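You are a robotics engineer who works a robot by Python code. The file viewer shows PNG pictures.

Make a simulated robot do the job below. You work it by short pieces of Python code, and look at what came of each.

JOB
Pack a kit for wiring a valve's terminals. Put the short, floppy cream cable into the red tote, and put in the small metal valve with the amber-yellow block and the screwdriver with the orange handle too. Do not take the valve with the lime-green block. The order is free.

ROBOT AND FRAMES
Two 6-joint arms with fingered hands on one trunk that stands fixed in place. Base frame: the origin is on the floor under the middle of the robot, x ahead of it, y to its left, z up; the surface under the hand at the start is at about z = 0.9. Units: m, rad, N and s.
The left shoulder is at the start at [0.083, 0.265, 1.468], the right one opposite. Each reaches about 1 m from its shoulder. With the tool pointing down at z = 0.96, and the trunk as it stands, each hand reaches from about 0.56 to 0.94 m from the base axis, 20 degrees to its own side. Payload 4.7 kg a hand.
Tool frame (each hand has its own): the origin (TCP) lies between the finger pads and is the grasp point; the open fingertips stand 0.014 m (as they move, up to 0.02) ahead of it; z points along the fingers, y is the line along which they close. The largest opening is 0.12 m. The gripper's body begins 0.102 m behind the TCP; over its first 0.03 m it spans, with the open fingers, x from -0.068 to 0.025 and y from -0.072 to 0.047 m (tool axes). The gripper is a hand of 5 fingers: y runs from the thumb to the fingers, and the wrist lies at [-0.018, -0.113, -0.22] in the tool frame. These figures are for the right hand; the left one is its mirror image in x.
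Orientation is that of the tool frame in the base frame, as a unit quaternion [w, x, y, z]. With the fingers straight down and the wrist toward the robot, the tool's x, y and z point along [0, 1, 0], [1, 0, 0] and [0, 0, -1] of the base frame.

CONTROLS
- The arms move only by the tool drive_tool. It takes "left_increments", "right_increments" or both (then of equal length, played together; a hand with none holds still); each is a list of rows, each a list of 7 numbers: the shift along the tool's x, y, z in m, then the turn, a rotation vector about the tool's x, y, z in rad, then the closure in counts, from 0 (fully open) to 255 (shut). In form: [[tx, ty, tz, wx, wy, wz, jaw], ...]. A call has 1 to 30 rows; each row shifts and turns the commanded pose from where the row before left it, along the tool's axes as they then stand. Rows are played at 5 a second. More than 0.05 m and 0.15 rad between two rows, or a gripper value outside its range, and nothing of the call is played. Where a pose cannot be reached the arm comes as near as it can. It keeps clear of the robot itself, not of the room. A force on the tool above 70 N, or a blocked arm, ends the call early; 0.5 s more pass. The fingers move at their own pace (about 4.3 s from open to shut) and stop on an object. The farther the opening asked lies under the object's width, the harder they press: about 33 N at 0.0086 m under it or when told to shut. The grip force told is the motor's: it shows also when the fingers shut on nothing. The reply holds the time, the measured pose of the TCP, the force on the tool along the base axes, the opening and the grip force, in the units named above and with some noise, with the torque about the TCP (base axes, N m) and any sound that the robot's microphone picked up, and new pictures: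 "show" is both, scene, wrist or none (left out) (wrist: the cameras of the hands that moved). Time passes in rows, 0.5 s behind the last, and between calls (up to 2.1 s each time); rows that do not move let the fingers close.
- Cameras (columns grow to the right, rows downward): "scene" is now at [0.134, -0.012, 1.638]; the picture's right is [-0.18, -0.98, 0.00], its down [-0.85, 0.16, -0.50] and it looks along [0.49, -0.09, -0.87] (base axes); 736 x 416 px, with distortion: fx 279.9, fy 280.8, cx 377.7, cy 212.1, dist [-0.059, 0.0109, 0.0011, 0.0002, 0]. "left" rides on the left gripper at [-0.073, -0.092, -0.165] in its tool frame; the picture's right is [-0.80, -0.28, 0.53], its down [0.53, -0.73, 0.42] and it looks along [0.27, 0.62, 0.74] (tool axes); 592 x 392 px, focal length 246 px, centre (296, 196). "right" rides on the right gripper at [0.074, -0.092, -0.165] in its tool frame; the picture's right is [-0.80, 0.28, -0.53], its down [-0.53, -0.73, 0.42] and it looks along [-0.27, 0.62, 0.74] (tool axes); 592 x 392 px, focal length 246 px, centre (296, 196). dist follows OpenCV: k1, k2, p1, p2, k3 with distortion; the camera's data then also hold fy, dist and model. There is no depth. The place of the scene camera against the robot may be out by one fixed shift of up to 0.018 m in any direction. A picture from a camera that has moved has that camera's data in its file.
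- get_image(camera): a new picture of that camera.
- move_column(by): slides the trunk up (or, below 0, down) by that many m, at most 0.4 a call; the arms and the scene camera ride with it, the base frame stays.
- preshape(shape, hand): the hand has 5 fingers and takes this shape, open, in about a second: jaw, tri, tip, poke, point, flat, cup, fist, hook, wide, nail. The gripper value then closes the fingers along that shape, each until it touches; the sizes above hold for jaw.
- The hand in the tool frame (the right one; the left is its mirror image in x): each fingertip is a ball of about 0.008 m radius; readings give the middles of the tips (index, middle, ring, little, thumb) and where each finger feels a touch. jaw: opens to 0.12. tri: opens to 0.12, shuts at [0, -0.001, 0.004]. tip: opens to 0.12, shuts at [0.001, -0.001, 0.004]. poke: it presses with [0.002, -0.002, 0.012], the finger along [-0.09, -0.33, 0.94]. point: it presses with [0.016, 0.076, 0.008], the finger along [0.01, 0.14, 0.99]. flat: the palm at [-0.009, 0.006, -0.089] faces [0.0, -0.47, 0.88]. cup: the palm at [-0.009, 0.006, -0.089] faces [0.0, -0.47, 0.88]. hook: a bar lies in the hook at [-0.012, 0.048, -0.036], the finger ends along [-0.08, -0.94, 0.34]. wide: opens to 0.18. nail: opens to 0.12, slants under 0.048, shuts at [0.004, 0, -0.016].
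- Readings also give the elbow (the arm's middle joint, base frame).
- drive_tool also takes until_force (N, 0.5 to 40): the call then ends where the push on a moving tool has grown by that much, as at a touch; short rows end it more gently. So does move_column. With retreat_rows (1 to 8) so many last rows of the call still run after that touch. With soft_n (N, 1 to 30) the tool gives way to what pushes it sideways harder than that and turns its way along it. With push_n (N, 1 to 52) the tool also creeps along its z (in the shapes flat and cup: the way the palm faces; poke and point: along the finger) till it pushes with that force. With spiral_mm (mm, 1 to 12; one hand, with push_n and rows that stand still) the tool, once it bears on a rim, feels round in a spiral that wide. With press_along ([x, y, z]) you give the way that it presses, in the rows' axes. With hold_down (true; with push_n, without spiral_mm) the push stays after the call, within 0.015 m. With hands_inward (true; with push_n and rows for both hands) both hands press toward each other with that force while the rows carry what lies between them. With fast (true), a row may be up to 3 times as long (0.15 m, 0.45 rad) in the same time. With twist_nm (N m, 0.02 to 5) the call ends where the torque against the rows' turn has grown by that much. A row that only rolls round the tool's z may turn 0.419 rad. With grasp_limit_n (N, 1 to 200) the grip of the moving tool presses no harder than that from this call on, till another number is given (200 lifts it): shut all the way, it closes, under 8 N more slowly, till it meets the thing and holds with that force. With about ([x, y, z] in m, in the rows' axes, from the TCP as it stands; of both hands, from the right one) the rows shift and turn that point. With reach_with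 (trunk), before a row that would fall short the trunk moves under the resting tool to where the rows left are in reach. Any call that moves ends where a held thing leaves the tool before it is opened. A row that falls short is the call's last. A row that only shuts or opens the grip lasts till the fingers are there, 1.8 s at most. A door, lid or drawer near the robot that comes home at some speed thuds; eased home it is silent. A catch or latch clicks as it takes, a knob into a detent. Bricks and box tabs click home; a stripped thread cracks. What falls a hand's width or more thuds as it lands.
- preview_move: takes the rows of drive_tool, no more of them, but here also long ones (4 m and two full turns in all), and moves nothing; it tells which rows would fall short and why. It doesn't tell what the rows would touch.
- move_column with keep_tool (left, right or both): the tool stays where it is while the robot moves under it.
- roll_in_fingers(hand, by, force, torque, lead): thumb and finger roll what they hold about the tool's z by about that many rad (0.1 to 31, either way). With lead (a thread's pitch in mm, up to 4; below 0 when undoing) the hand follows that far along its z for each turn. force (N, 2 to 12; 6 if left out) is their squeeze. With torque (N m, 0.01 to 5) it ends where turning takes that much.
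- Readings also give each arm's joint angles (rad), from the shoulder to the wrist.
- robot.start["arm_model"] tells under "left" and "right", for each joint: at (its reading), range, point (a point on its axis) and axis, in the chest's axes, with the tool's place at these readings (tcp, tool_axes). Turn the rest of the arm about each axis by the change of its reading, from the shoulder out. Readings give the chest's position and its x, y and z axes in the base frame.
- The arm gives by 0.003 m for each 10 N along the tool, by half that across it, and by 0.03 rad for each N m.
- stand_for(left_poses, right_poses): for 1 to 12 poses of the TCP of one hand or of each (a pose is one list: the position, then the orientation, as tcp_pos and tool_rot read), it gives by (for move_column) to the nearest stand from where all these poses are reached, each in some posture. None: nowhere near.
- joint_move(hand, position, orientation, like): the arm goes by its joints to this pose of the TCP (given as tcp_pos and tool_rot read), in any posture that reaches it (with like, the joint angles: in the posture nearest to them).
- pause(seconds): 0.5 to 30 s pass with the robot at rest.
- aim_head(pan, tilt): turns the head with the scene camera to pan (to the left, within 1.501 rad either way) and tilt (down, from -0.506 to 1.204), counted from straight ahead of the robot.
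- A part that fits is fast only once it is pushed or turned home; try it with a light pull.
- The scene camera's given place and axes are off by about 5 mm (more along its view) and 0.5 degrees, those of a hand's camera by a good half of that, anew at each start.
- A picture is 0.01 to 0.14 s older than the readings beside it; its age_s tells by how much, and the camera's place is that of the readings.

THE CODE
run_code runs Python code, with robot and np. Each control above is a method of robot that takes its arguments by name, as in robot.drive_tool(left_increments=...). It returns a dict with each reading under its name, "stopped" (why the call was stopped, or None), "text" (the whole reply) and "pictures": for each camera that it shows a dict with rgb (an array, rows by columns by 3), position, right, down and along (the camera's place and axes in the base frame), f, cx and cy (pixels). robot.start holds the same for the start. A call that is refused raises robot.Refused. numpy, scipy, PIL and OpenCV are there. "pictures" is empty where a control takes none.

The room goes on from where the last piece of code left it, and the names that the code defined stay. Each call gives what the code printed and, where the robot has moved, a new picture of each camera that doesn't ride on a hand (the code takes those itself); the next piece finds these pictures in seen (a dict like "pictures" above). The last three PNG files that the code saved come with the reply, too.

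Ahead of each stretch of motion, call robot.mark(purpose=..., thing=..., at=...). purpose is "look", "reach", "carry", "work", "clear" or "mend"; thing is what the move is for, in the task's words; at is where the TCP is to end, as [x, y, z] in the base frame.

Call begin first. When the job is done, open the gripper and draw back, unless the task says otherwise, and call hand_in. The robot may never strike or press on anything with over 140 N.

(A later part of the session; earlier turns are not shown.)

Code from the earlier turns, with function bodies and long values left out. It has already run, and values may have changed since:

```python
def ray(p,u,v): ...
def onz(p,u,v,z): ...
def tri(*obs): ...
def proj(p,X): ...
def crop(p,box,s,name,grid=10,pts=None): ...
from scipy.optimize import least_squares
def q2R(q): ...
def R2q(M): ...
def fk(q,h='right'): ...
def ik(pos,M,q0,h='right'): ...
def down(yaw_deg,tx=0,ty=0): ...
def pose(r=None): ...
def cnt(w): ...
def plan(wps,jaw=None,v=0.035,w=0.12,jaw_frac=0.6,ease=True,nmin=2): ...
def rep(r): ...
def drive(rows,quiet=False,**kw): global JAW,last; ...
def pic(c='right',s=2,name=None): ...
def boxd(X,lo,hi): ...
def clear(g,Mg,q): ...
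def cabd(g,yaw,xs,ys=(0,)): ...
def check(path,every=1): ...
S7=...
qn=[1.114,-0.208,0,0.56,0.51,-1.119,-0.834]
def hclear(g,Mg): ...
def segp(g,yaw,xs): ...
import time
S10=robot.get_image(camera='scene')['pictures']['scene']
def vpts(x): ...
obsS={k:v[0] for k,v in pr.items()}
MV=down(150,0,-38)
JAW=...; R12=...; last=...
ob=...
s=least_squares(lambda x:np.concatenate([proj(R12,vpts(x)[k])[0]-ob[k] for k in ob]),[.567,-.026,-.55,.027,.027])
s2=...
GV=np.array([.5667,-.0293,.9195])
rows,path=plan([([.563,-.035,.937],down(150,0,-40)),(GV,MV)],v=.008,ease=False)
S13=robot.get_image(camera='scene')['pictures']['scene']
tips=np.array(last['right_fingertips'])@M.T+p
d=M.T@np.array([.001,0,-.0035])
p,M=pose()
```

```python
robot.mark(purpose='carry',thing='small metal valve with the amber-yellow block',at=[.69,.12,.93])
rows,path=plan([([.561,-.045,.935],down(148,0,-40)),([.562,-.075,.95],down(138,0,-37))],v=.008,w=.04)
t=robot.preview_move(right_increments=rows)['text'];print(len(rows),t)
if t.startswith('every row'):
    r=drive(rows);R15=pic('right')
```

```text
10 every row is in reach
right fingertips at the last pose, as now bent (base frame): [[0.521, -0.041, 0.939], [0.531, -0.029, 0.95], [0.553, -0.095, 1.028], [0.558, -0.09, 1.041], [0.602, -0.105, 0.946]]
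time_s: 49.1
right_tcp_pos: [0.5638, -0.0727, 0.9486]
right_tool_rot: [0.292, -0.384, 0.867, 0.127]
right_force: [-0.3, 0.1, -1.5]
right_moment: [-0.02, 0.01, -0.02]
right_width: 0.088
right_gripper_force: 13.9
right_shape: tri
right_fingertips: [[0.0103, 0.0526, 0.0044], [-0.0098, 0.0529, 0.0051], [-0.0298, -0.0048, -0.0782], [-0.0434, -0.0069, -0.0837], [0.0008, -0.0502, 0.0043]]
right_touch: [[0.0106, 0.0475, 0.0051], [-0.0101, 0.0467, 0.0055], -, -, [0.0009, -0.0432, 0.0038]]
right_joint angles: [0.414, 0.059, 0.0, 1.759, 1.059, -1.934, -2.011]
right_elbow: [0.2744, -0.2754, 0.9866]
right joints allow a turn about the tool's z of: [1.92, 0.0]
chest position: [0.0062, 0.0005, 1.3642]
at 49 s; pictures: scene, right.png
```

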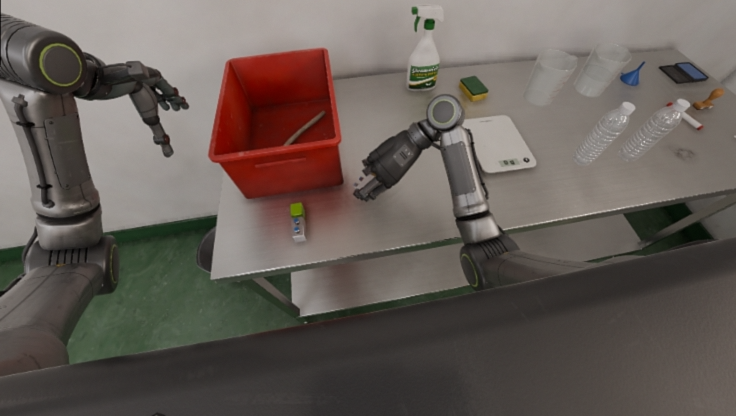

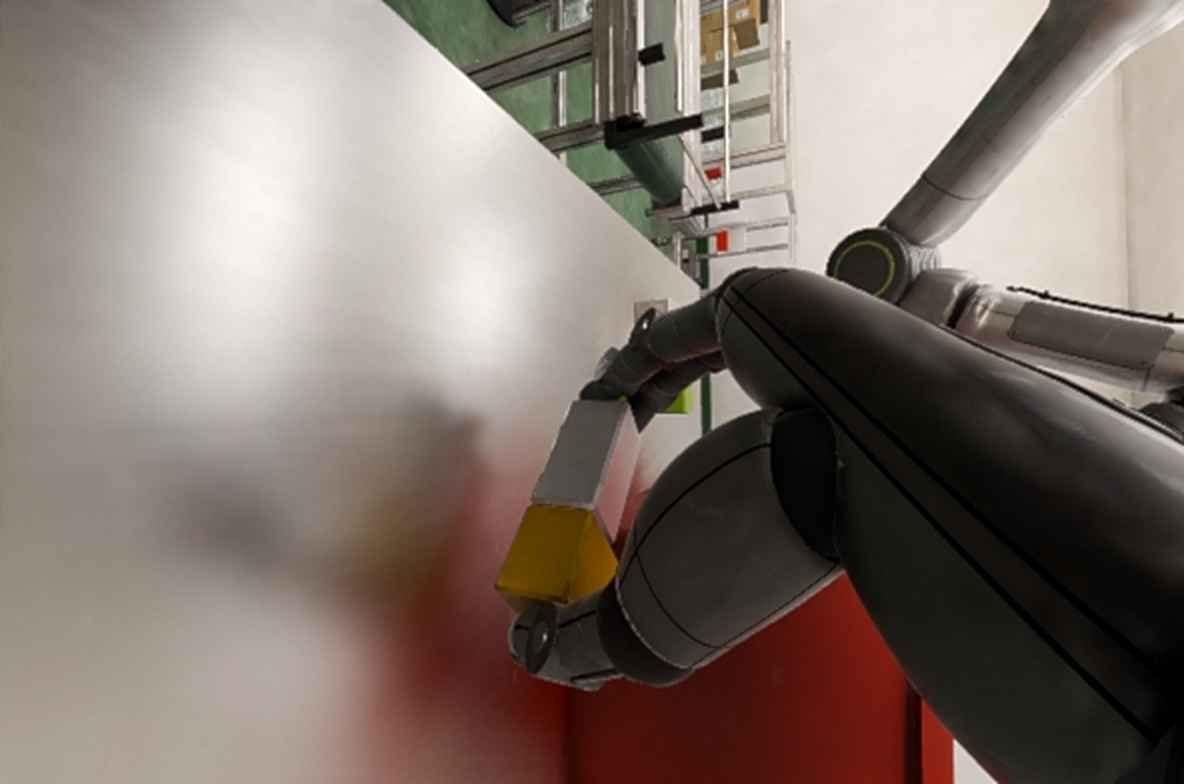

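```python
gp=np.array([.5647,-.0297,.9188]);gM=q2R([0.279,-0.475,0.818,0.167])
a=np.radians(-30);u=np.array([np.cos(a),np.sin(a),0]);l=np.array([-np.sin(a),np.cos(a),0]);o=np.array([.5655,-.0265,.901])
VP=np.array([o+u*(s-.044)+l*(t-.0155)+[0,0,h] for s,t in [(0,0),(0,.031),(.054,0),(.054,.0406),(.088,0),(.088,.0406)] for h in (0,.027)]+[o+u*(s-.044)+l*(.045-.0155)+[0,0,h] for s in (.012,.036) for h in (.008,.019)])
VT=(VP-gp)@gM
def handmodel(w):
    h=w/2
    H=[(x,y,z,.011) for x in (-.012,.014) for y,z in [(h+.012,0),(max(h+.02,.045),-.025),(max(h+.012,.045),-.05)]]+[(x,y,z,.013) for x in (-.056,-.02,.015) for y,z in [(.036,-.06),(.036,-.1),(0,-.095),(-.03,-.12),(-.05,-.145)]]+[(0,-h-.014,0,.013),(0,-max(h+.012,.045),-.04,.015),(0,-.048,-.085,.025)]
    H+=[(-.018,-.113*t,-.22*t-.115*(1-t),.037) for t in np.linspace(0,1,6)]+[(.077,-.098,-.175,.023),(.04,-.1,-.19,.015)]
    return np.array(H)
CP=np.array(last['chest position'])
t0=time.time();V=[];HS=handmodel(.1)
for yaw in (45,60,75,90,105,120):
 for tx in (0,6,12):
  for ty in (-16,-8,0):
   Mg=down(yaw,tx,ty);vv=VT@Mg.T;z=.905-vv[:,2].min()
   for x in np.arange(.65,.78,.0125):
    for y in np.arange(.07,.17,.01):
      g=np.array([x,y,z]);cd=cabd(g,yaw,[-.02,0,.012],np.linspace(-.045,.045,7))
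      if not .02<cd<.06 or hclear(g,Mg)<.012: continue
      q,e=ik(g,Mg,qn)
      if e<.001 and q[3]>.25: c,i=clear(g,Mg,q);V.append((round(c,3),i,yaw,tx,ty,round(x,3),round(y,3),round(z,3),round(cd,3),round(q[3],2)))
V.sort(reverse=True)
for v in V[:14]:print('V',*v)
D=[];HS=handmodel(.05)
for yaw in (30,40,50,60,70):
 for tx in (-8,0,8,16):
  for ty in (-6,0,6):
   Mg=down(yaw,tx,ty)
   for x in np.arange(.72,.84,.0125):
    for y in np.arange(.06,.22,.01):
      g=np.array([x,y,.925]);cd=cabd(g,yaw,np.linspace(-.05,.045,6));tip=segp(g,yaw,[-.148])[0]
      if not(.03<cd<.06 and tip[1]>.015 and tip[0]<.945) or hclear(g,Mg)<.012: continue
      q,e=ik(g,Mg,qn)
      if e<.001 and q[3]>.2: c,i=clear(g,Mg,q);D.append((round(c,3),i,yaw,tx,ty,round(x,3),round(y,3),round(cd,3),round(q[3],2)))
D.sort(reverse=True)
for v in [d for d in D if d[6]>.15][:8]:print('Dfar',*v)
for v in [d for d in D if d[6]<.15 and d[5]>.75][:8]:print('Dnear',*v)
print(time.time()-t0)
```

```text
V 0.034 30 105 12 0 0.712 0.11 0.94 0.022 0.28
V 0.034 30 105 12 0 0.7 0.11 0.94 0.028 0.53
V 0.033 30 105 12 0 0.687 0.12 0.94 0.024 0.61
V 0.033 30 105 12 0 0.687 0.11 0.94 0.033 0.66
V 0.03 30 90 12 0 0.7 0.11 0.94 0.025 0.72
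V 0.028 30 105 12 0 0.675 0.13 0.94 0.021 0.68
V 0.028 30 105 12 0 0.675 0.12 0.94 0.03 0.72
V 0.028 30 105 12 0 0.675 0.11 0.94 0.039 0.77
V 0.028 4 120 12 0 0.687 0.12 0.94 0.029 0.3
V 0.028 4 120 12 0 0.687 0.11 0.94 0.038 0.42
V 0.026 39 90 12 0 0.687 0.11 0.94 0.031 0.82
V 0.026 39 60 12 0 0.725 0.1 0.94 0.022 0.84
V 0.026 30 120 12 0 0.687 0.1 0.94 0.047 0.5
V 0.026 30 90 12 0 0.687 0.12 0.94 0.022 0.78
Dfar 0.025 37 50 -8 -6 0.807 0.19 0.052 0.27
Dfar 0.024 37 40 -8 -6 0.82 0.18 0.048 0.27
Dfar 0.024 36 30 -8 0 0.832 0.16 0.034 0.27
Dfar 0.023 36 30 -8 6 0.82 0.18 0.04 0.25
Dfar 0.022 37 30 -8 -6 0.832 0.16 0.034 0.3
Dfar 0.022 36 60 -8 -6 0.795 0.19 0.043 0.3
Dfar 0.022 5 50 0 -6 0.782 0.19 0.036 0.28
Dfar 0.021 36 40 -8 0 0.82 0.17 0.041 0.28
Dnear 0.043 21 60 16 -6 0.77 0.09 0.034 0.37
Dnear 0.035 30 70 16 -6 0.757 0.09 0.035 0.5
Dnear 0.035 30 60 16 -6 0.757 0.1 0.036 0.5
Dnear 0.035 30 60 16 -6 0.757 0.09 0.043 0.56
Dnear 0.035 27 60 16 0 0.757 0.09 0.043 0.29
Dnear 0.03 21 70 16 -6 0.77 0.08 0.033 0.37
Dnear 0.03 21 70 16 -6 0.757 0.08 0.041 0.56
Dnear 0.022 27 60 8 0 0.757 0.1 0.036 0.64
17.386058807373047
at 49 s; pictures: none, as the robot has not moved
```

```python
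HS=np.r_[handmodel(.1),np.c_[VT,np.zeros(len(VT))]]
MP=down(100,8,0);GP=np.array([.692,.119,.905-(VT@MP.T)[:,2].min()])
q,e=ik(GP,MP,qn);c=clear(GP,MP,q);print(GP,e,q.round(2),c,cabd(GP,100,[-.02,0,.012],np.linspace(-.045,.045,7)))
W=[([.585,-.115,1.03],down(117,0,-31)),([.62,-.10,1.13],down(103,0,-25)),([.66,-.01,1.155],down(100,0,-19)),([.69,.095,1.145],down(100,2,-12)),([.692,.119,1.07],down(100,5,-6)),([.692,.119,.99],MP),([.692,.119,.955],MP)]
rows,path=plan(W,v=.025,w=.08);check(path,2);t=robot.preview_move(right_increments=rows[:30])['text'];print(len(rows),t)
```

```text
[0.692  0.119  0.9374] 1.493366417989342e-11 [ 1.08 -0.23  0.    0.66  0.51 -1.52 -1.27] (np.float64(0.02740927973047773), 30) 0.02191572369288649
[ 0.565 -0.078  0.953] 0.0 [ 0.42  0.07  0.    1.75  1.06 -1.92 -1.99] clr 0.027 45 elb [ 0.28 -0.28  0.99]
[ 0.571 -0.099  0.979] 0.0 [ 0.44  0.12  0.    1.83  1.08 -1.9  -1.81] clr 0.039 45 elb [ 0.29 -0.3   0.99]
[ 0.58  -0.114  1.014] 0.0 [ 0.47  0.16  0.    1.9   1.07 -1.89 -1.6 ] clr 0.037 0 elb [ 0.3  -0.32  1.  ]
[ 0.593 -0.114  1.057] 0.0 [ 0.55  0.17  0.    1.95  1.05 -1.91 -1.39] clr 0.027 0 elb [ 0.33 -0.32  1.02]
[ 0.609 -0.107  1.109] 0.0 [ 0.67  0.18  0.    1.95  1.03 -1.95 -1.18] clr 0.031 3 elb [ 0.37 -0.31  1.06]
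[ 0.627 -0.092  1.137] 0.0 [ 0.76  0.15  0.    1.9   0.98 -1.98 -1.07] clr 0.041 3 elb [ 0.4  -0.29  1.08]
[ 0.647 -0.047  1.151] 0.0 [ 0.85  0.06  0.    1.78  0.88 -2.   -1.05] clr 0.045 34 elb [ 0.42 -0.24  1.1 ]
[0.664 0.002 1.155] 0.0 [ 0.93 -0.03  0.    1.64  0.77 -1.98 -1.05] clr 0.046 38 elb [ 0.43 -0.2   1.13]
[0.681 0.056 1.152] 0.0 [ 1.01 -0.11  0.    1.46  0.69 -1.93 -1.07] clr 0.045 42 elb [ 0.44 -0.16  1.15]
[0.69  0.095 1.145] 0.0 [ 1.08 -0.16  0.    1.3   0.64 -1.87 -1.07] clr 0.058 21 elb [ 0.44 -0.13  1.17]
[0.692 0.114 1.106] 0.0 [ 1.09 -0.2   0.    1.16  0.59 -1.81 -1.1 ] clr 0.043 21 elb [ 0.44 -0.11  1.18]
[0.692 0.119 1.053] 0.0 [ 1.08 -0.21  0.    1.02  0.55 -1.75 -1.15] clr 0.041 21 elb [ 0.43 -0.11  1.17]
[0.692 0.119 1.005] 0.0 [ 1.09 -0.22  0.    0.85  0.53 -1.67 -1.19] clr 0.041 21 elb [ 0.43 -0.1   1.18]
[0.692 0.119 0.963] 0.0 [ 1.08 -0.22  0.    0.73  0.52 -1.58 -1.24] clr 0.042 21 elb [ 0.43 -0.1   1.17]
[0.692 0.119 0.955] 0.0 [ 1.08 -0.22  0.    0.71  0.51 -1.56 -1.25] clr 0.041 55 elb [ 0.43 -0.1   1.17]
28 every row is in reach
right fingertips at the last pose, as now bent (base frame): [[0.673, 0.168, 0.943], [0.692, 0.171, 0.943], [0.72, 0.13, 1.033], [0.734, 0.131, 1.039], [0.699, 0.069, 0.958]]
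at 49 s; pictures: scene
```

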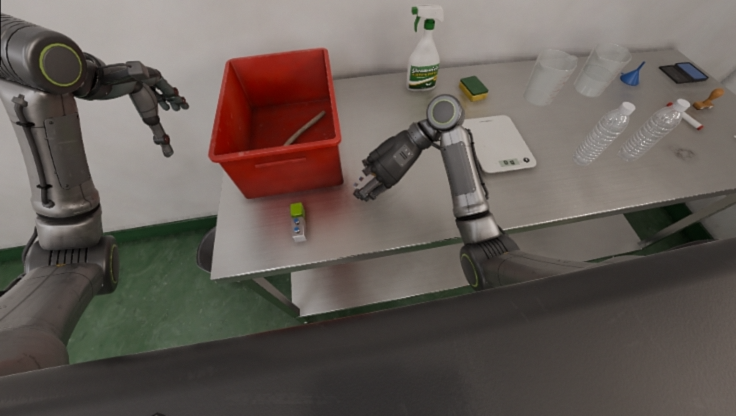

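```python
robot.mark(purpose='carry',thing='small metal valve with the amber-yellow block',at=GP.tolist())
r=drive(rows)
if not r['stopped'] and r['right_width']>.08:
    rows,_=plan([(GP-[0,0,.008],MP)],v=.003,ease=False)
    r=drive(rows,until_force=2.5)
R16=pic('right');L16=pic('left')
```

```text
time_s: 55.9
right_tcp_pos: [0.6938, 0.1163, 0.9559]
right_tool_rot: [0.008, -0.09, 0.994, -0.069]
right_force: [-0.5, 0.8, -1.4]
right_moment: [0.05, 0.02, -0.03]
right_width: 0.0886
right_gripper_force: 13.8
right_shape: tri
right_fingertips: [[0.0084, 0.054, 0.0051], [-0.0098, 0.0533, 0.0043], [-0.0298, -0.0048, -0.0782], [-0.0434, -0.0069, -0.0837], [-0.0004, -0.0491, 0.004]]
right_touch: [[0.0097, 0.0473, 0.0051], [-0.0101, 0.0469, 0.0039], -, -, [0.0005, -0.0429, 0.0041]]
right_joint angles: [1.049, -0.227, 0.0, 0.791, 0.501, -1.604, -1.243]
right_elbow: [0.4227, -0.1067, 1.166]
right joints allow a turn about the tool's z of: [0.175, -0.175]
chest position: [0.0064, 0.0019, 1.3646]
time_s: 58.1
right_tcp_pos: [0.6898, 0.1207, 0.9367]
right_tool_rot: [0.005, -0.086, 0.994, -0.073]
right_force: [-0.5, -0.1, -0.7]
right_moment: [0.08, 0.03, 0.0]
right_width: 0.0867
right_gripper_force: 13.7
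right_shape: tri
right_fingertips: [[0.0097, 0.0526, 0.0054], [-0.0098, 0.0533, 0.0043], [-0.0298, -0.0048, -0.0782], [-0.0434, -0.0069, -0.0837], [0.0018, -0.0503, 0.0046]]
right_touch: [[0.0099, 0.046, 0.0051], [-0.0099, 0.0468, 0.0037], -, -, [0.0002, -0.0432, 0.0041]]
right_joint angles: [1.04, -0.236, 0.0, 0.75, 0.487, -1.564, -1.255]
right_elbow: [0.4233, -0.1021, 1.1603]
right joints allow a turn about the tool's z of: [0.175, -0.175]
chest position: [0.0063, 0.002, 1.3646]
stopped in row 9 (right hand): the force on the tool changed by as much as was asked; the commanded pose now lies on the row's line, as far along as the tool got
at 58 s; pictures: scene, right.png, left.png
```

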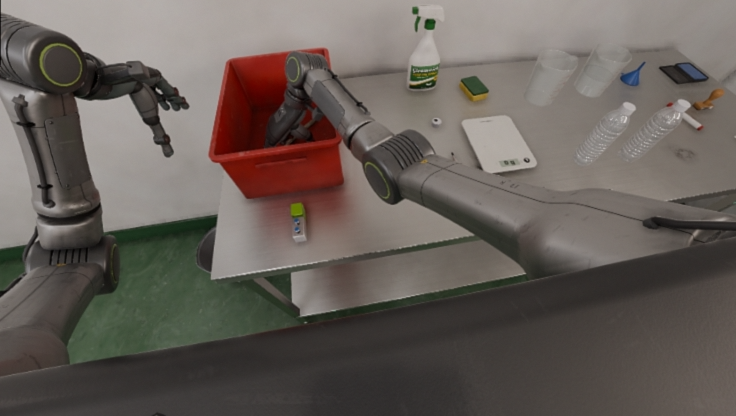

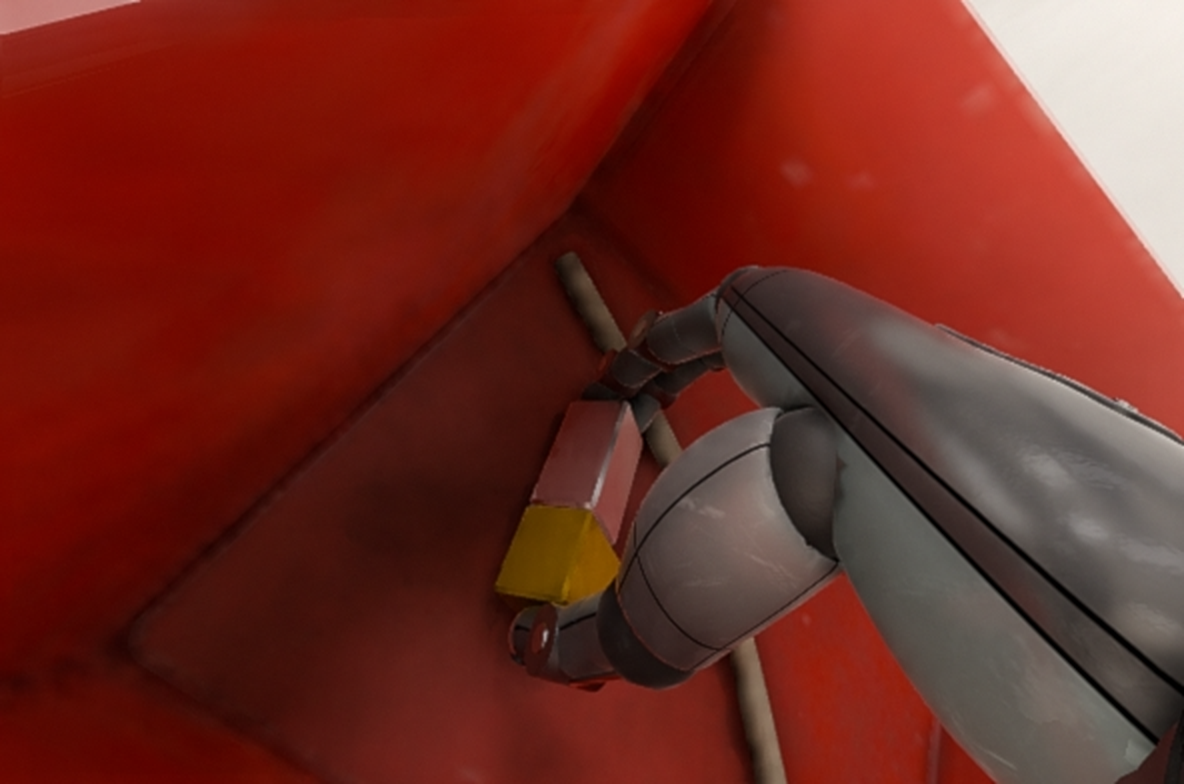

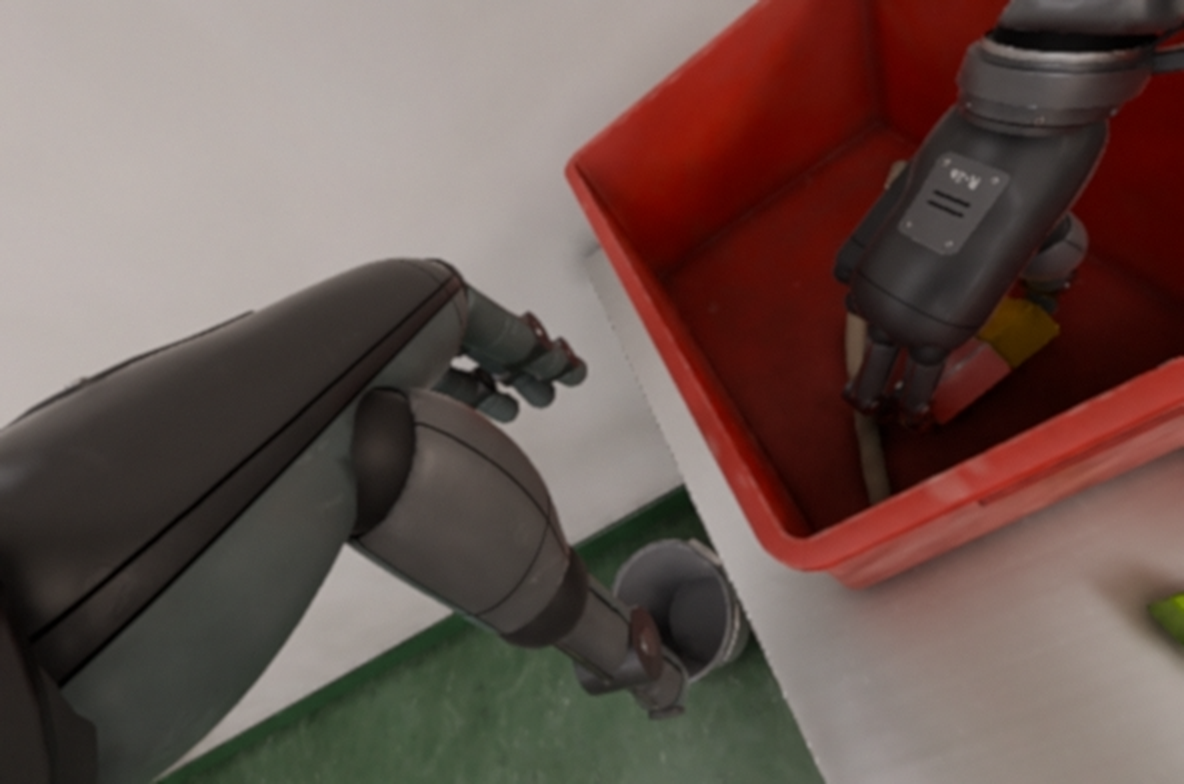

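```python
print('scale',[onz(S7,*uv,.915).round(3) for uv in [(481,169),(486,173)]])
HS=handmodel(.1)
W=[([.692,.119,1.02],down(100,7,-2)),([.688,.10,1.105],down(98,3,-10)),([.66,.0,1.135],down(95,0,-16)),([.59,-.16,1.11],down(92,-2,-17)),([.525,-.30,1.04],down(90,0,-6)),([.513,-.333,.985],down(90,0,-1))]
JAW0=JAW;JAW=round(cnt(.105))
rows,path=plan(W,v=.04);check(path,2)
n=len(rows)
for i,rw in enumerate(rows): rw[6]=float(round(JAW+(cnt(.06)-JAW)*np.clip((i-4)/8,0,1)))
t=robot.preview_move(right_increments=rows)['text'];print(n,t)
if t.startswith('every row'):
    robot.mark(purpose='clear',thing='small metal valve with the amber-yellow block',at=[.688,.10,1.105])
    drive([[0,0,0,0,0,0,JAW]]*2,quiet=True)
    robot.mark(purpose='reach',thing='screwdriver with the orange handle',at=[.513,-.333,.919])
    drive(rows)
    R17=pic('right');S17=pic('scene');L17=pic('left')
else: JAW=JAW0
```

```text
scale [array([ 0.571, -0.395,  0.915]), array([ 0.555, -0.404,  0.915])]
[0.691 0.121 0.95 ] 0.0 [ 1.07 -0.23  0.    0.71  0.5  -1.55 -1.25] clr 0.037 30 elb [ 0.43 -0.1   1.17]
[0.692 0.119 1.015] 0.0 [ 1.08 -0.22  0.    0.89  0.53 -1.69 -1.18] clr 0.042 21 elb [ 0.43 -0.11  1.17]
[0.689 0.105 1.095] 0.0 [ 1.05 -0.2   0.    1.2   0.57 -1.82 -1.09] clr 0.03 21 elb [ 0.43 -0.12  1.16]
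[0.675 0.051 1.128] 0.0 [ 0.96 -0.13  0.    1.48  0.63 -1.92 -1.04] clr 0.033 21 elb [ 0.42 -0.15  1.13]
[ 0.651 -0.026  1.134] 0.0 [ 0.85 -0.01  0.    1.73  0.77 -1.99 -0.98] clr 0.046 3 elb [ 0.41 -0.21  1.1 ]
[ 0.62  -0.096  1.124] 0.0 [ 0.75  0.14  0.    1.89  0.93 -2.   -0.9 ] clr 0.032 3 elb [ 0.4  -0.28  1.08]
[ 0.588 -0.164  1.109] 0.0 [ 0.64  0.31  0.    2.01  1.11 -1.94 -0.85] clr 0.08 3 elb [ 0.36 -0.37  1.06]
[ 0.556 -0.232  1.085] 0.0 [ 0.54  0.49  0.    2.02  1.27 -1.89 -0.82] clr 0.141 1 elb [ 0.33 -0.45  1.06]
[ 0.528 -0.292  1.047] 0.0 [ 0.43  0.62  0.    1.99  1.37 -1.83 -0.88] clr 0.201 1 elb [ 0.28 -0.5   1.07]
[ 0.515 -0.327  0.998] 0.0 [ 0.36  0.65  0.    1.88  1.38 -1.82 -0.99] clr 0.238 1 elb [ 0.25 -0.51  1.06]
[ 0.513 -0.333  0.985] 0.0 [ 0.34  0.64  0.    1.85  1.37 -1.82 -1.02] clr 0.244 1 elb [ 0.24 -0.51  1.06]
20 every row is in reach
right fingertips at the last pose, as now bent (base frame): [[0.503, -0.28, 0.978], [0.522, -0.28, 0.98], [0.541, -0.339, 1.062], [0.555, -0.341, 1.068], [0.511, -0.383, 0.979]]
time_s: 65.0
right_tcp_pos: [0.5124, -0.333, 0.983]
right_tool_rot: [0.009, 0.003, 1.0, 0.002]
right_force: [0.5, 0.3, 0.1]
right_moment: [0.0, -0.02, 0.01]
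right_width: 0.0585
right_gripper_force: 0.2
right_shape: tri
right_fingertips: [[0.0099, 0.0382, 0.0047], [-0.0096, 0.0385, 0.0048], [-0.0296, -0.009, -0.0666], [-0.043, -0.0103, -0.073], [0.0004, -0.0389, 0.0036]]
right_joint angles: [0.33, 0.653, 0.0, 1.871, 1.386, -1.806, -1.009]
right_elbow: [0.2376, -0.5128, 1.0539]
right joints allow a turn about the tool's z of: [2.269, -0.175]
chest position: [0.0061, -0.001, 1.3641]
at 65 s; pictures: scene, right.png, scene.png, left.png
```

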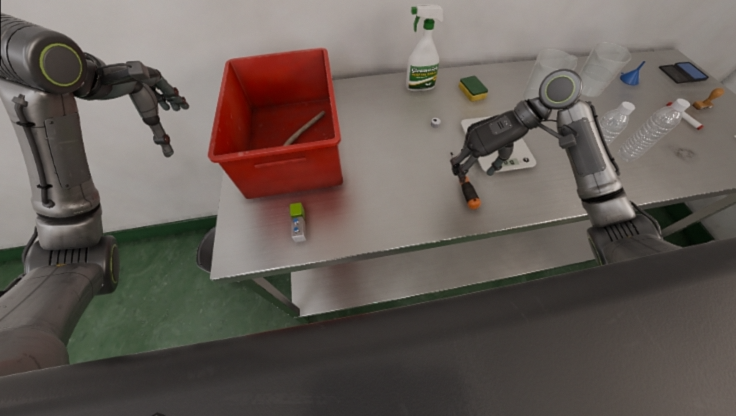

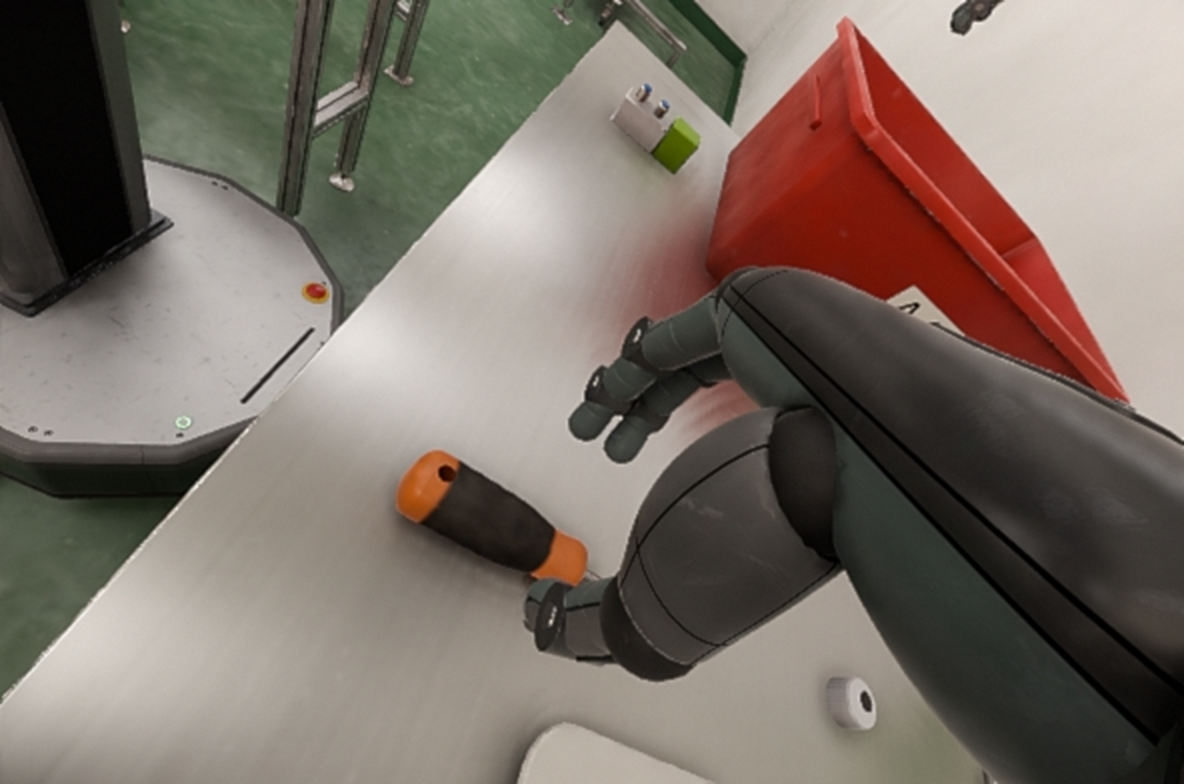

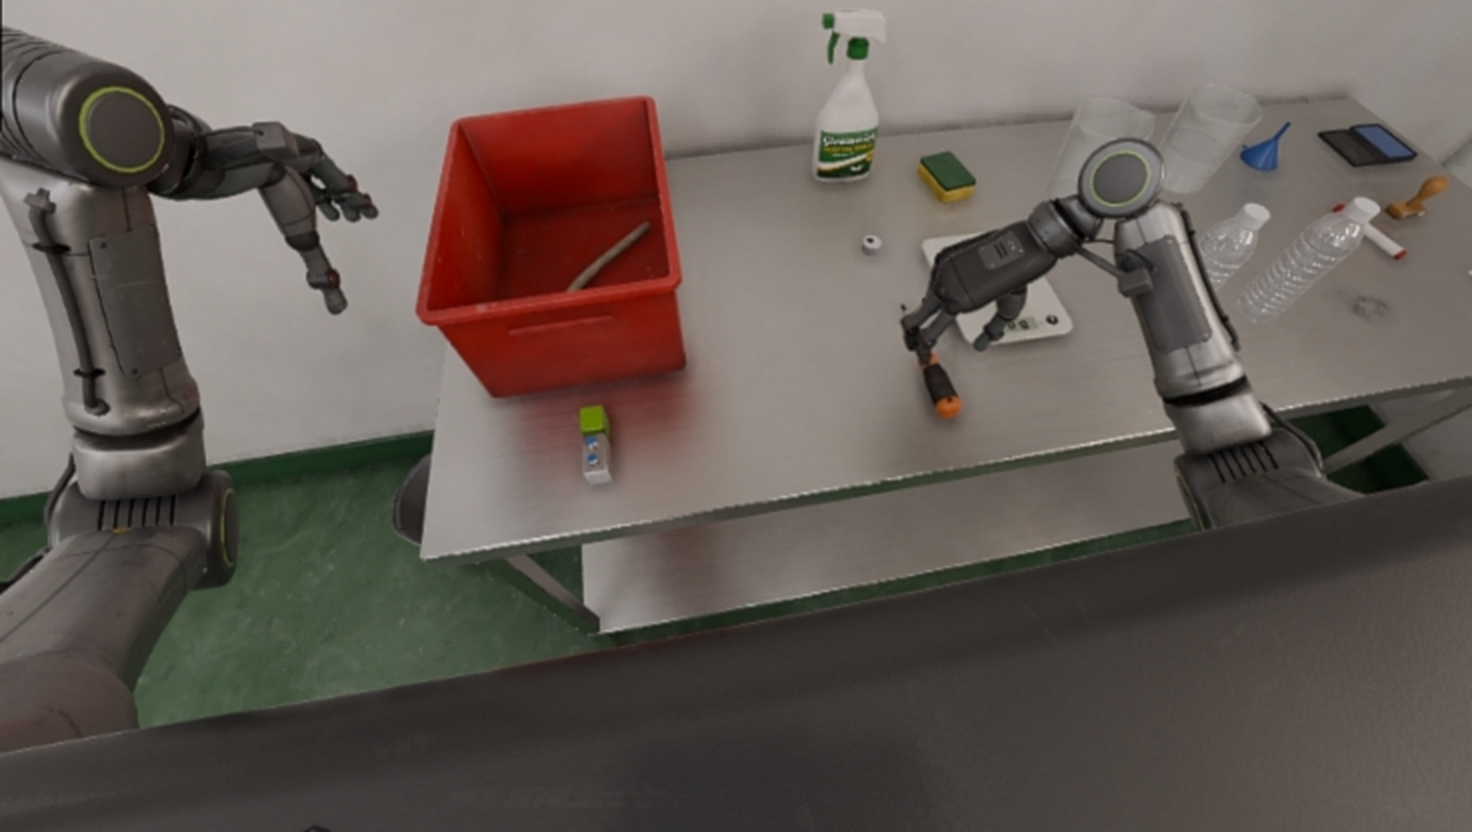

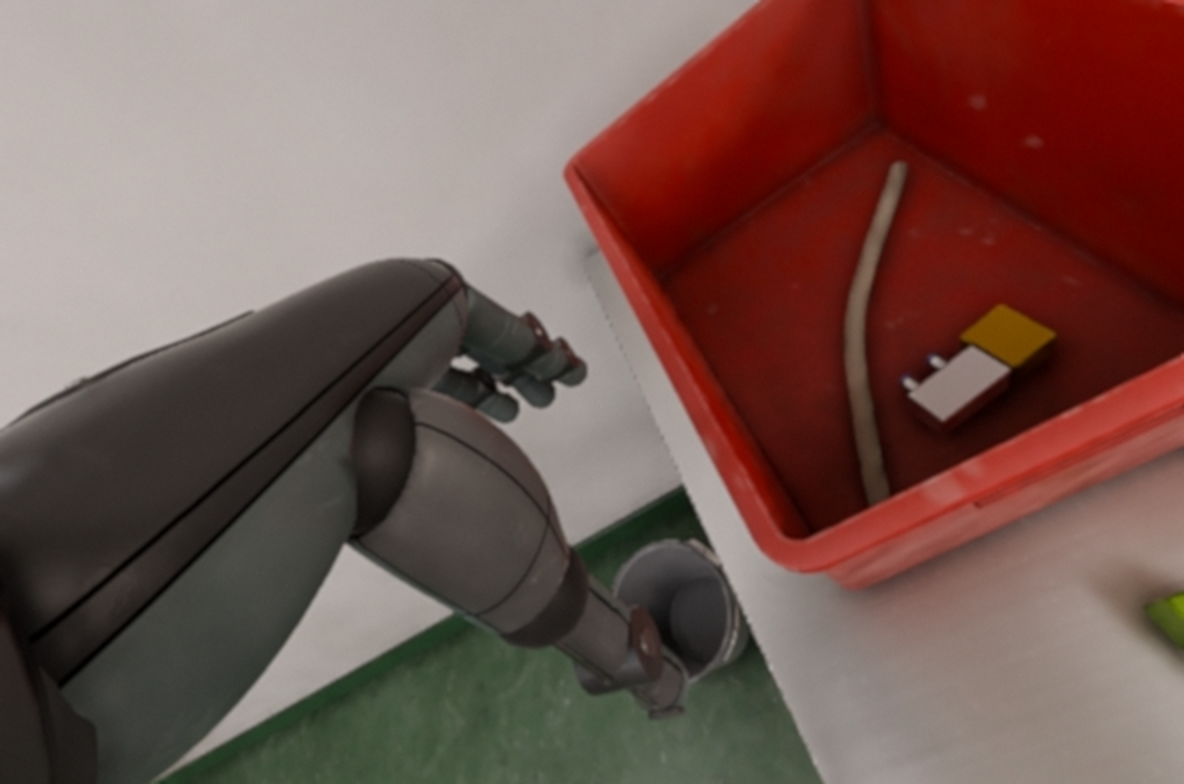

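```python
A=np.array([onz(R17,*uv,.917) for uv in [(201,237),(221,246),(247,260),(272,276),(291,286)]]);print(A)
print('valve',[onz(L17,*uv,.932).round(3) for uv in [(501,152),(527,168),(471,210),(452,190)]])
GS=np.array([.511,float(A[2,1]),.9195]);MS=down(90,0,-2)
assert abs(GS[1]+.333)<.005
robot.mark(purpose='reach',thing='screwdriver with the orange handle',at=GS.tolist())
rows,_=plan([(GS,MS)],v=.014)
r=drive(rows)
if not r['stopped'] and np.linalg.norm(r['right_force'])<3 and np.linalg.norm(pose()[0]-GS)<.004:
    r=drive([[0,0,0,0,0,0,cnt(.02)]]*2,grasp_limit_n=12)
R18=pic('right')
```

```text
[[ 0.4498 -0.3342  0.917 ]
 [ 0.47   -0.3327  0.917 ]
 [ 0.499  -0.3327  0.917 ]
 [ 0.5298 -0.335   0.917 ]
 [ 0.5538 -0.3348  0.917 ]]
valve [array([0.714, 0.079, 0.932]), array([0.677, 0.075, 0.932]), array([0.662, 0.159, 0.932]), array([0.7  , 0.159, 0.932])]
time_s: 66.9
right_tcp_pos: [0.5107, -0.3315, 0.9202]
right_tool_rot: [0.016, -0.001, 1.0, 0.001]
right_force: [0.1, -0.6, -0.5]
right_moment: [0.01, -0.02, -0.02]
right_width: 0.0585
right_gripper_force: 0.0
right_shape: tri
right_fingertips: [[0.0099, 0.0382, 0.0047], [-0.0096, 0.0385, 0.0048], [-0.0296, -0.009, -0.0666], [-0.043, -0.0103, -0.073], [0.0004, -0.0389, 0.0036]]
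right_joint angles: [0.264, 0.576, 0.0, 1.796, 1.271, -1.766, -1.166]
right_elbow: [0.2112, -0.4925, 1.0275]
right joints allow a turn about the tool's z of: [2.967, -0.349]
chest position: [0.006, -0.0009, 1.3641]
time_s: 68.8
right_tcp_pos: [0.5107, -0.3315, 0.9197]
right_tool_rot: [0.018, -0.001, 1.0, 0.001]
right_force: [0.9, 0.5, 0.8]
right_mean force: [0.08, -0.29, -0.06]
right_moment: [-0.02, -0.03, -0.01]
right_width: 0.0265
right_gripper_force: 11.7
right_shape: tri
right_fingertips: [[0.0102, 0.0203, 0.0049], [-0.0098, 0.0209, 0.0031], [-0.0289, -0.0088, -0.0741], [-0.0435, -0.0081, -0.081], [0.0001, -0.0237, 0.0036]]
right_touch: [[0.01, 0.0152, 0.0033], [-0.0097, 0.0139, 0.0022], -, -, [0.0012, -0.0158, 0.004]]
right_joint angles: [0.262, 0.576, 0.0, 1.796, 1.269, -1.766, -1.166]
right_elbow: [0.2126, -0.4919, 1.0294]
right joints allow a turn about the tool's z of: [2.967, -0.349]
chest position: [0.0061, -0.0009, 1.3641]
at 69 s; pictures: scene, right.png
```

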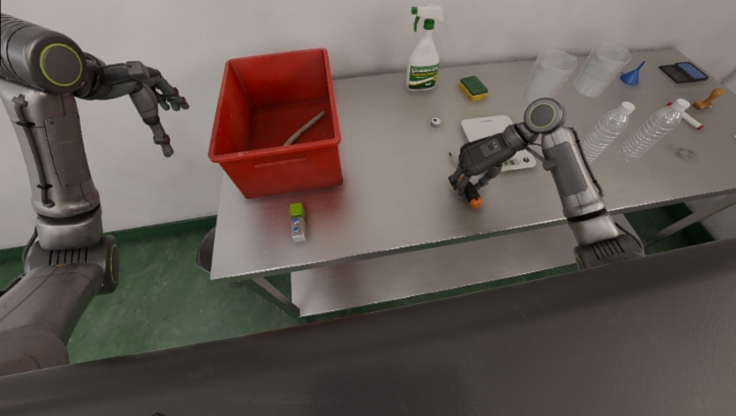

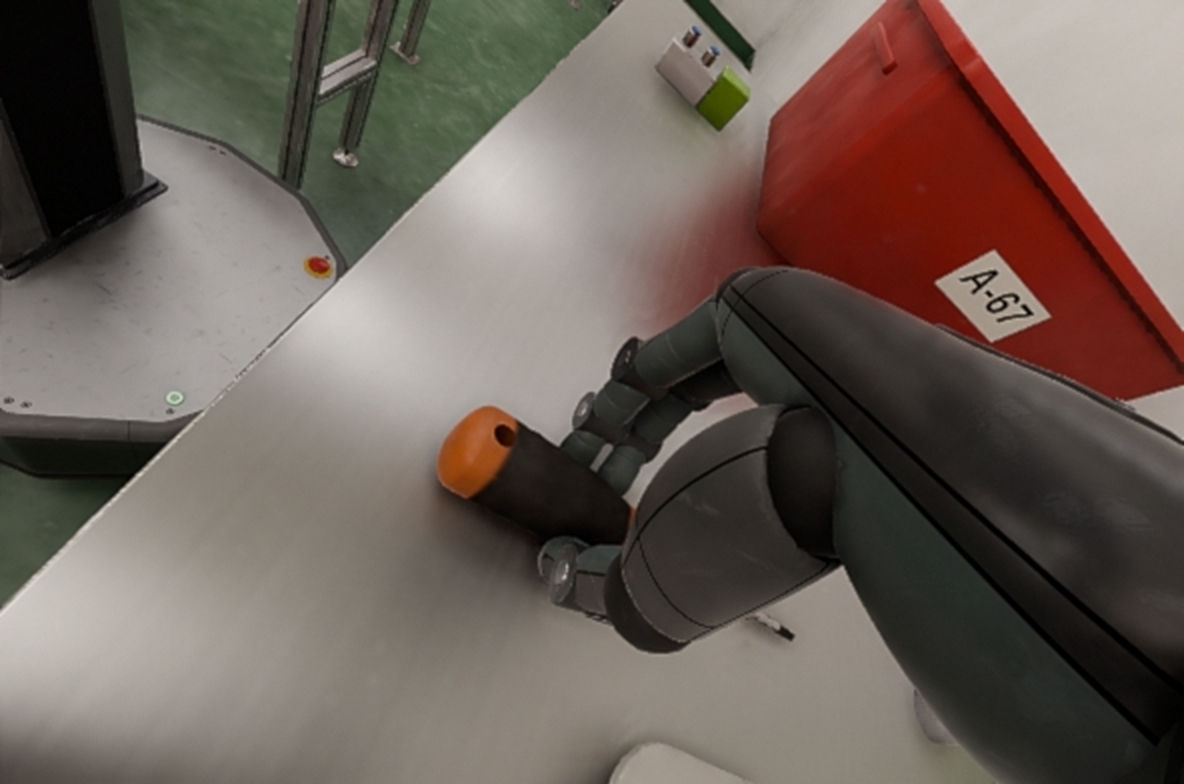

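```python
gp,gM=pose()
tipw=tri((R18,396,318),(seen['scene'],449.5,153.5));print(tipw,onz(R18,396,318,.915))
robot.mark(purpose='carry',thing='screwdriver with the orange handle',at=[.80,.187,.926])
rows,_=plan([([.513,-.328,.955],down(89,0,-4))],v=.008)
r=drive(rows);R19=pic('right');S19=robot.get_image(camera='scene')['pictures']['scene']
crop(S19,(430,125,520,220),8,'a.png')
```

```text
(array([ 0.6516, -0.3294,  0.9052]), [0.0015, 0.0015]) [ 0.6415 -0.3345  0.915 ]
time_s: 70.6
right_tcp_pos: [0.5123, -0.3294, 0.9562]
right_tool_rot: [0.031, 0.005, 0.999, -0.002]
right_force: [0.3, 0.2, -0.1]
right_moment: [-0.02, 0.03, -0.02]
right_width: 0.0267
right_gripper_force: 11.8
right_shape: tri
right_fingertips: [[0.0102, 0.0203, 0.0049], [-0.0098, 0.0209, 0.0031], [-0.0295, -0.006, -0.0769], [-0.0444, -0.0067, -0.0842], [0.0001, -0.0237, 0.0036]]
right_touch: [[0.0101, 0.0153, 0.0039], [-0.0107, 0.0141, 0.0031], -, -, [0.0012, -0.0157, 0.0037]]
right_joint angles: [0.284, 0.618, 0.0, 1.876, 1.309, -1.763, -1.075]
right_elbow: [0.221, -0.5072, 1.0414]
right joints allow a turn about the tool's z of: [2.793, -0.349]
chest position: [0.0062, -0.0011, 1.3641]
at 71 s; pictures: scene, right.png, a.png
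```

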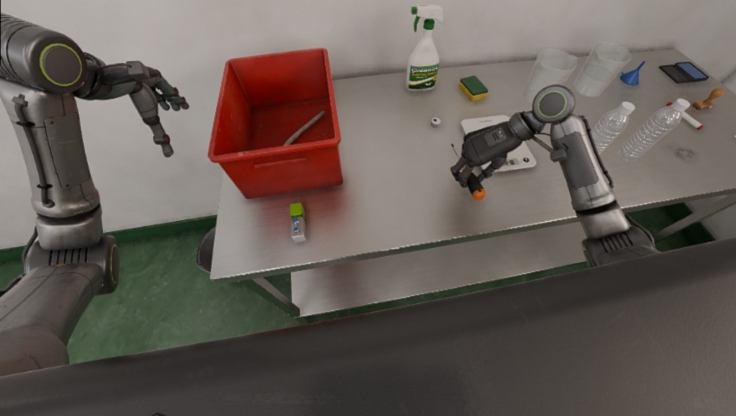

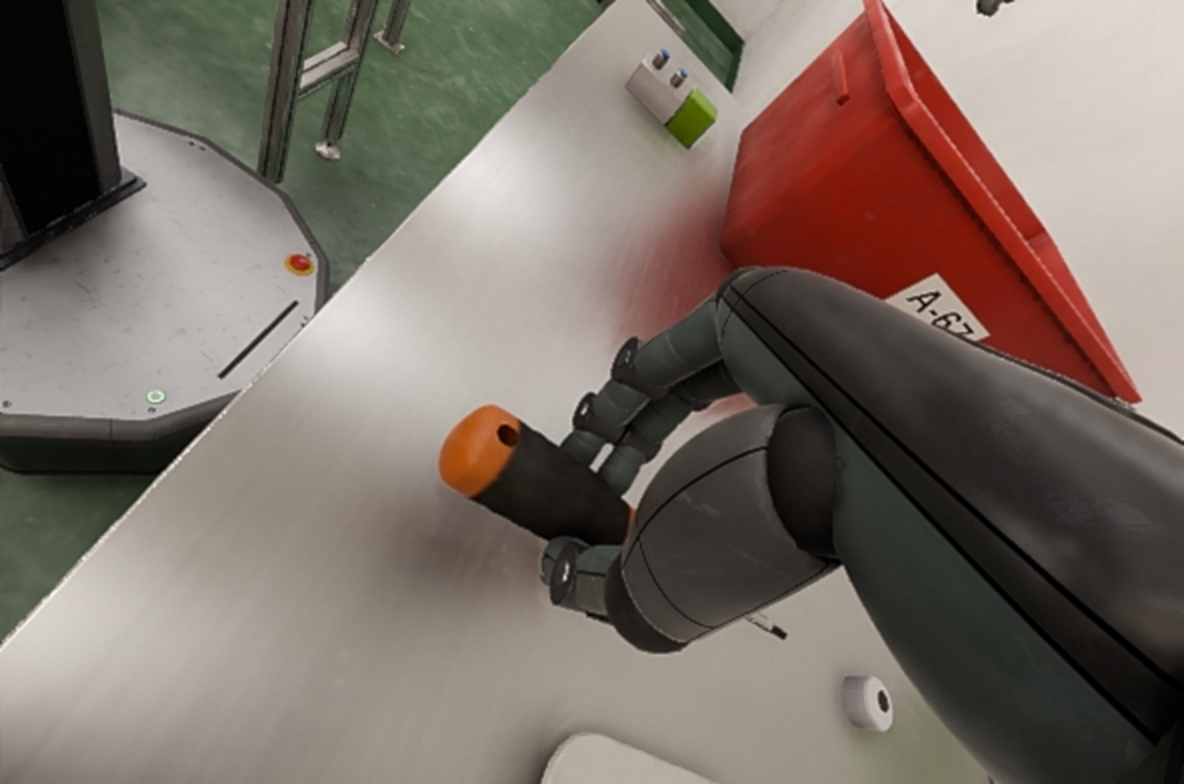

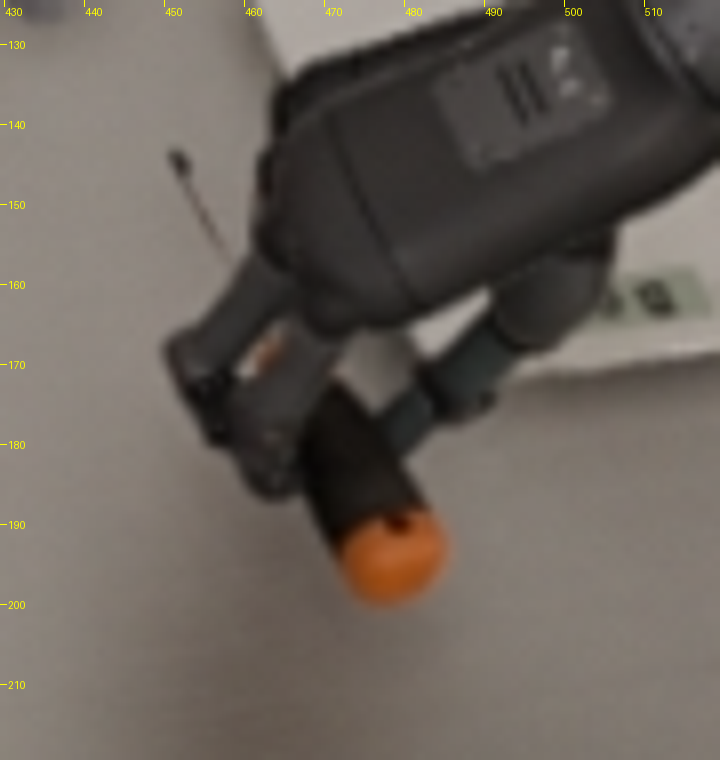

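```python
p,M=pose();tw=tri((R19,392,317.5),(S19,451,143.5));tt=M.T@(tw[0]-p);print(tw,tt)
SD=np.array([(0.045,-.002,-.001,.017),(0,-.001,.003,.016),(-.035,0,.007,.013)]+[(*(tt*k),.003) for k in (.5,.75,1)])
HS=np.r_[handmodel(.045),SD];CP=np.array(last['chest position'])
for yaw,tx,ty,x,y in [(50,-6,-5,.80,.185),(48,-5,-5,.797,.183),(45,-4,-5,.80,.178),(50,-4,-5,.79,.185),(45,-6,-5,.805,.178)]:
    g=np.array([x,y,.924]);Mg=down(yaw,tx,ty);q,e=ik(g,Mg,qn);print(yaw,tx,ty,round(e,4),q.round(2),clear(g,Mg,q),round(cabd(g,yaw,np.linspace(-.14,.055,16)),3),(g+Mg@tt).round(3))
GP=np.array([.797,.183,.924]);MP=down(48,-5,-5)
W=[([.535,-.28,1.05],down(84,0,-10)),([.615,-.12,1.14],down(72,-4,-15)),([.72,.06,1.15],down(58,-5,-10)),([.79,.17,1.09],down(49,-5,-6)),([.797,.183,1.0],MP),([.797,.183,.942],MP)]
rows,path=plan(W,v=.032,w=.08);check(path,2);t=robot.preview_move(right_increments=rows[:30])['text'];print(len(rows),t)
print(robot.stand_for(right_poses=[(GP-[0,0,.006]).tolist()+R2q(MP)])['text'])
```

```text
(array([ 0.6592, -0.3289,  0.9379]), [0.0002, 0.0002]) [-0.1454  0.0021  0.0274]
50 -6 -5 0.0 [ 1.19 -0.27  0.    0.34  0.32 -0.71 -0.52] (np.float64(0.023790335110567468), 43) 0.043 [0.916 0.094 0.91 ]
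48 -5 -5 0.0 [ 1.16 -0.28  0.    0.4   0.25 -0.75 -0.44] (np.float64(0.020857034646400582), 43) 0.039 [0.909 0.087 0.91 ]
45 -4 -5 0.0 [ 1.17 -0.28  0.    0.38  0.19 -0.75 -0.36] (np.float64(0.024195045071403243), 43) 0.037 [0.907 0.076 0.91 ]
50 -4 -5 0.0 [ 1.15 -0.29  0.    0.42  0.26 -0.79 -0.48] (np.float64(0.021306789485732128), 43) 0.037 [0.905 0.093 0.91 ]
45 -6 -5 0.0 [ 1.15 -0.28  0.    0.4   0.21 -0.73 -0.38] (np.float64(0.018784735384604255), 43) 0.04 [0.912 0.077 0.91 ]
[ 0.514 -0.326  0.967] 0.0 [ 0.3   0.61  0.    1.89  1.3  -1.77 -1.05] clr 0.261 1 elb [ 0.23 -0.51  1.04]
[ 0.524 -0.303  1.017] 0.0 [ 0.36  0.62  0.    1.99  1.31 -1.77 -0.9 ] clr 0.238 1 elb [ 0.25 -0.51  1.05]
[ 0.54  -0.27   1.061] 0.0 [ 0.44  0.57  0.    2.07  1.25 -1.8  -0.75] clr 0.202 1 elb [ 0.28 -0.49  1.06]
[ 0.562 -0.224  1.097] 0.0 [ 0.55  0.47  0.    2.1   1.15 -1.87 -0.63] clr 0.158 4 elb [ 0.33 -0.44  1.06]
[ 0.589 -0.171  1.126] 0.0 [ 0.65  0.31  0.    2.09  0.99 -1.94 -0.57] clr 0.115 3 elb [ 0.37 -0.37  1.06]
[ 0.616 -0.117  1.14 ] 0.0 [ 0.72  0.15  0.    2.04  0.78 -1.97 -0.59] clr 0.075 3 elb [ 0.39 -0.3   1.07]
[ 0.646 -0.064  1.145] 0.0 [ 0.78  0.02  0.    1.92  0.59 -1.95 -0.6 ] clr 0.045 32 elb [ 0.4  -0.23  1.08]
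[ 0.678 -0.009  1.148] 0.0 [ 0.85 -0.09  0.    1.77  0.43 -1.88 -0.59] clr 0.04 32 elb [ 0.4  -0.18  1.1 ]
[0.71  0.044 1.15 ] 0.0 [ 0.93 -0.17  0.    1.6   0.32 -1.76 -0.55] clr 0.052 21 elb [ 0.41 -0.14  1.12]
[0.744 0.099 1.143] 0.0 [ 1.02 -0.22  0.    1.37  0.24 -1.6  -0.48] clr 0.054 37 elb [ 0.42 -0.11  1.15]
[0.779 0.152 1.113] 0.0 [ 1.11 -0.25  0.    1.08  0.2  -1.38 -0.4 ] clr 0.061 37 elb [ 0.43 -0.09  1.18]
[0.793 0.175 1.072] 0.0 [ 1.14 -0.27  0.    0.89  0.18 -1.22 -0.35] clr 0.043 4 elb [ 0.43 -0.08  1.19]
[0.797 0.183 1.006] 0.0 [ 1.13 -0.28  0.    0.71  0.19 -1.03 -0.38] clr 0.033 4 elb [ 0.42 -0.08  1.19]
[0.797 0.183 0.953] 0.0 [ 1.12 -0.29  0.    0.55  0.21 -0.88 -0.41] clr 0.033 4 elb [ 0.42 -0.08  1.19]
[0.797 0.183 0.942] 0.0 [ 1.13 -0.29  0.    0.51  0.22 -0.84 -0.42] clr 0.029 44 elb [ 0.43 -0.08  1.19]
28 right hand would fall short: row 22, 23, 24, 25, 26, 27, 28 (row 22: the arm would meet the robot's body; short by 0.006 m and 0.0 rad; the last pose is in reach with the trunk moved by -0.2 m; with reach_with the robot looks for a place from which the rows are in reach)
right fingertips at the last pose, as now bent (base frame): [[0.808, 0.203, 0.939], [0.822, 0.189, 0.942], [0.809, 0.156, 1.022], [0.818, 0.145, 1.03], [0.786, 0.164, 0.938]]
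by: None
at 71 s; pictures: scene
```

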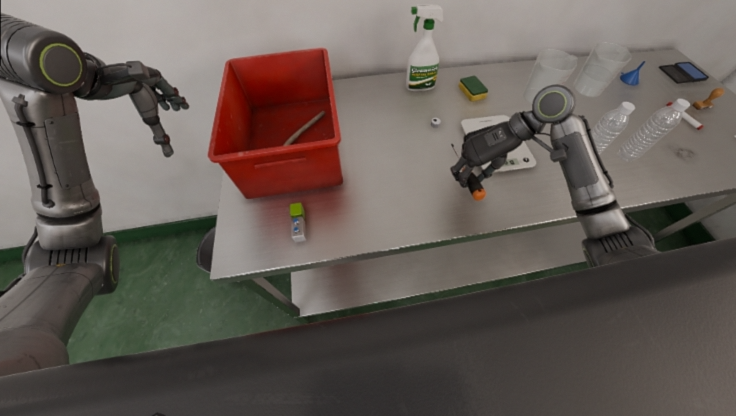

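```python
VB=np.array([[x,y] for x in np.linspace(.665,.716,6) for y in np.linspace(.075,.16,8)])
D=[]
for yaw in (50,60,70,80):
 for tx in (-8,0,8,14,20):
  for ty in (-14,-10,-6):
   Mg=down(yaw,tx,ty)
   for x in np.arange(.76,.85,.01):
    for y in np.arange(.05,.21,.01):
      g=np.array([x,y,.925]);cd=cabd(g,yaw,np.linspace(-.04,.05,6));tip=g+Mg@tt
      if not(.027<cd<.06 and cabd(g,yaw,[0])>.034 and tip[1]>.02 and tip[0]<.942): continue
      dv=np.linalg.norm(VB-(g+Mg@[.045,0,0])[:2],axis=1).min()
      if dv<.024 or hclear(g,Mg)<.012: continue
      q,e=ik(g,Mg,qn)
      if e<.001 and q[3]>.25 and q[1]>-.235: c,i=clear(g,Mg,q);D.append((round(c,3),i,yaw,tx,ty,round(x,3),round(y,3),round(cd,3),round(dv,3),round(q[1],2),round(q[3],2)))
D.sort(reverse=True)
for v in [d for d in D if d[6]>.13][:6]:print('Dfar',*v)
for v in [d for d in D if d[6]<=.13][:12]:print('Dnear',*v)
```

```text
Dfar 0.015 41 50 -8 -6 0.82 0.16 0.037 0.076 -0.23 0.35
at 71 s; pictures: none, as the robot has not moved
```

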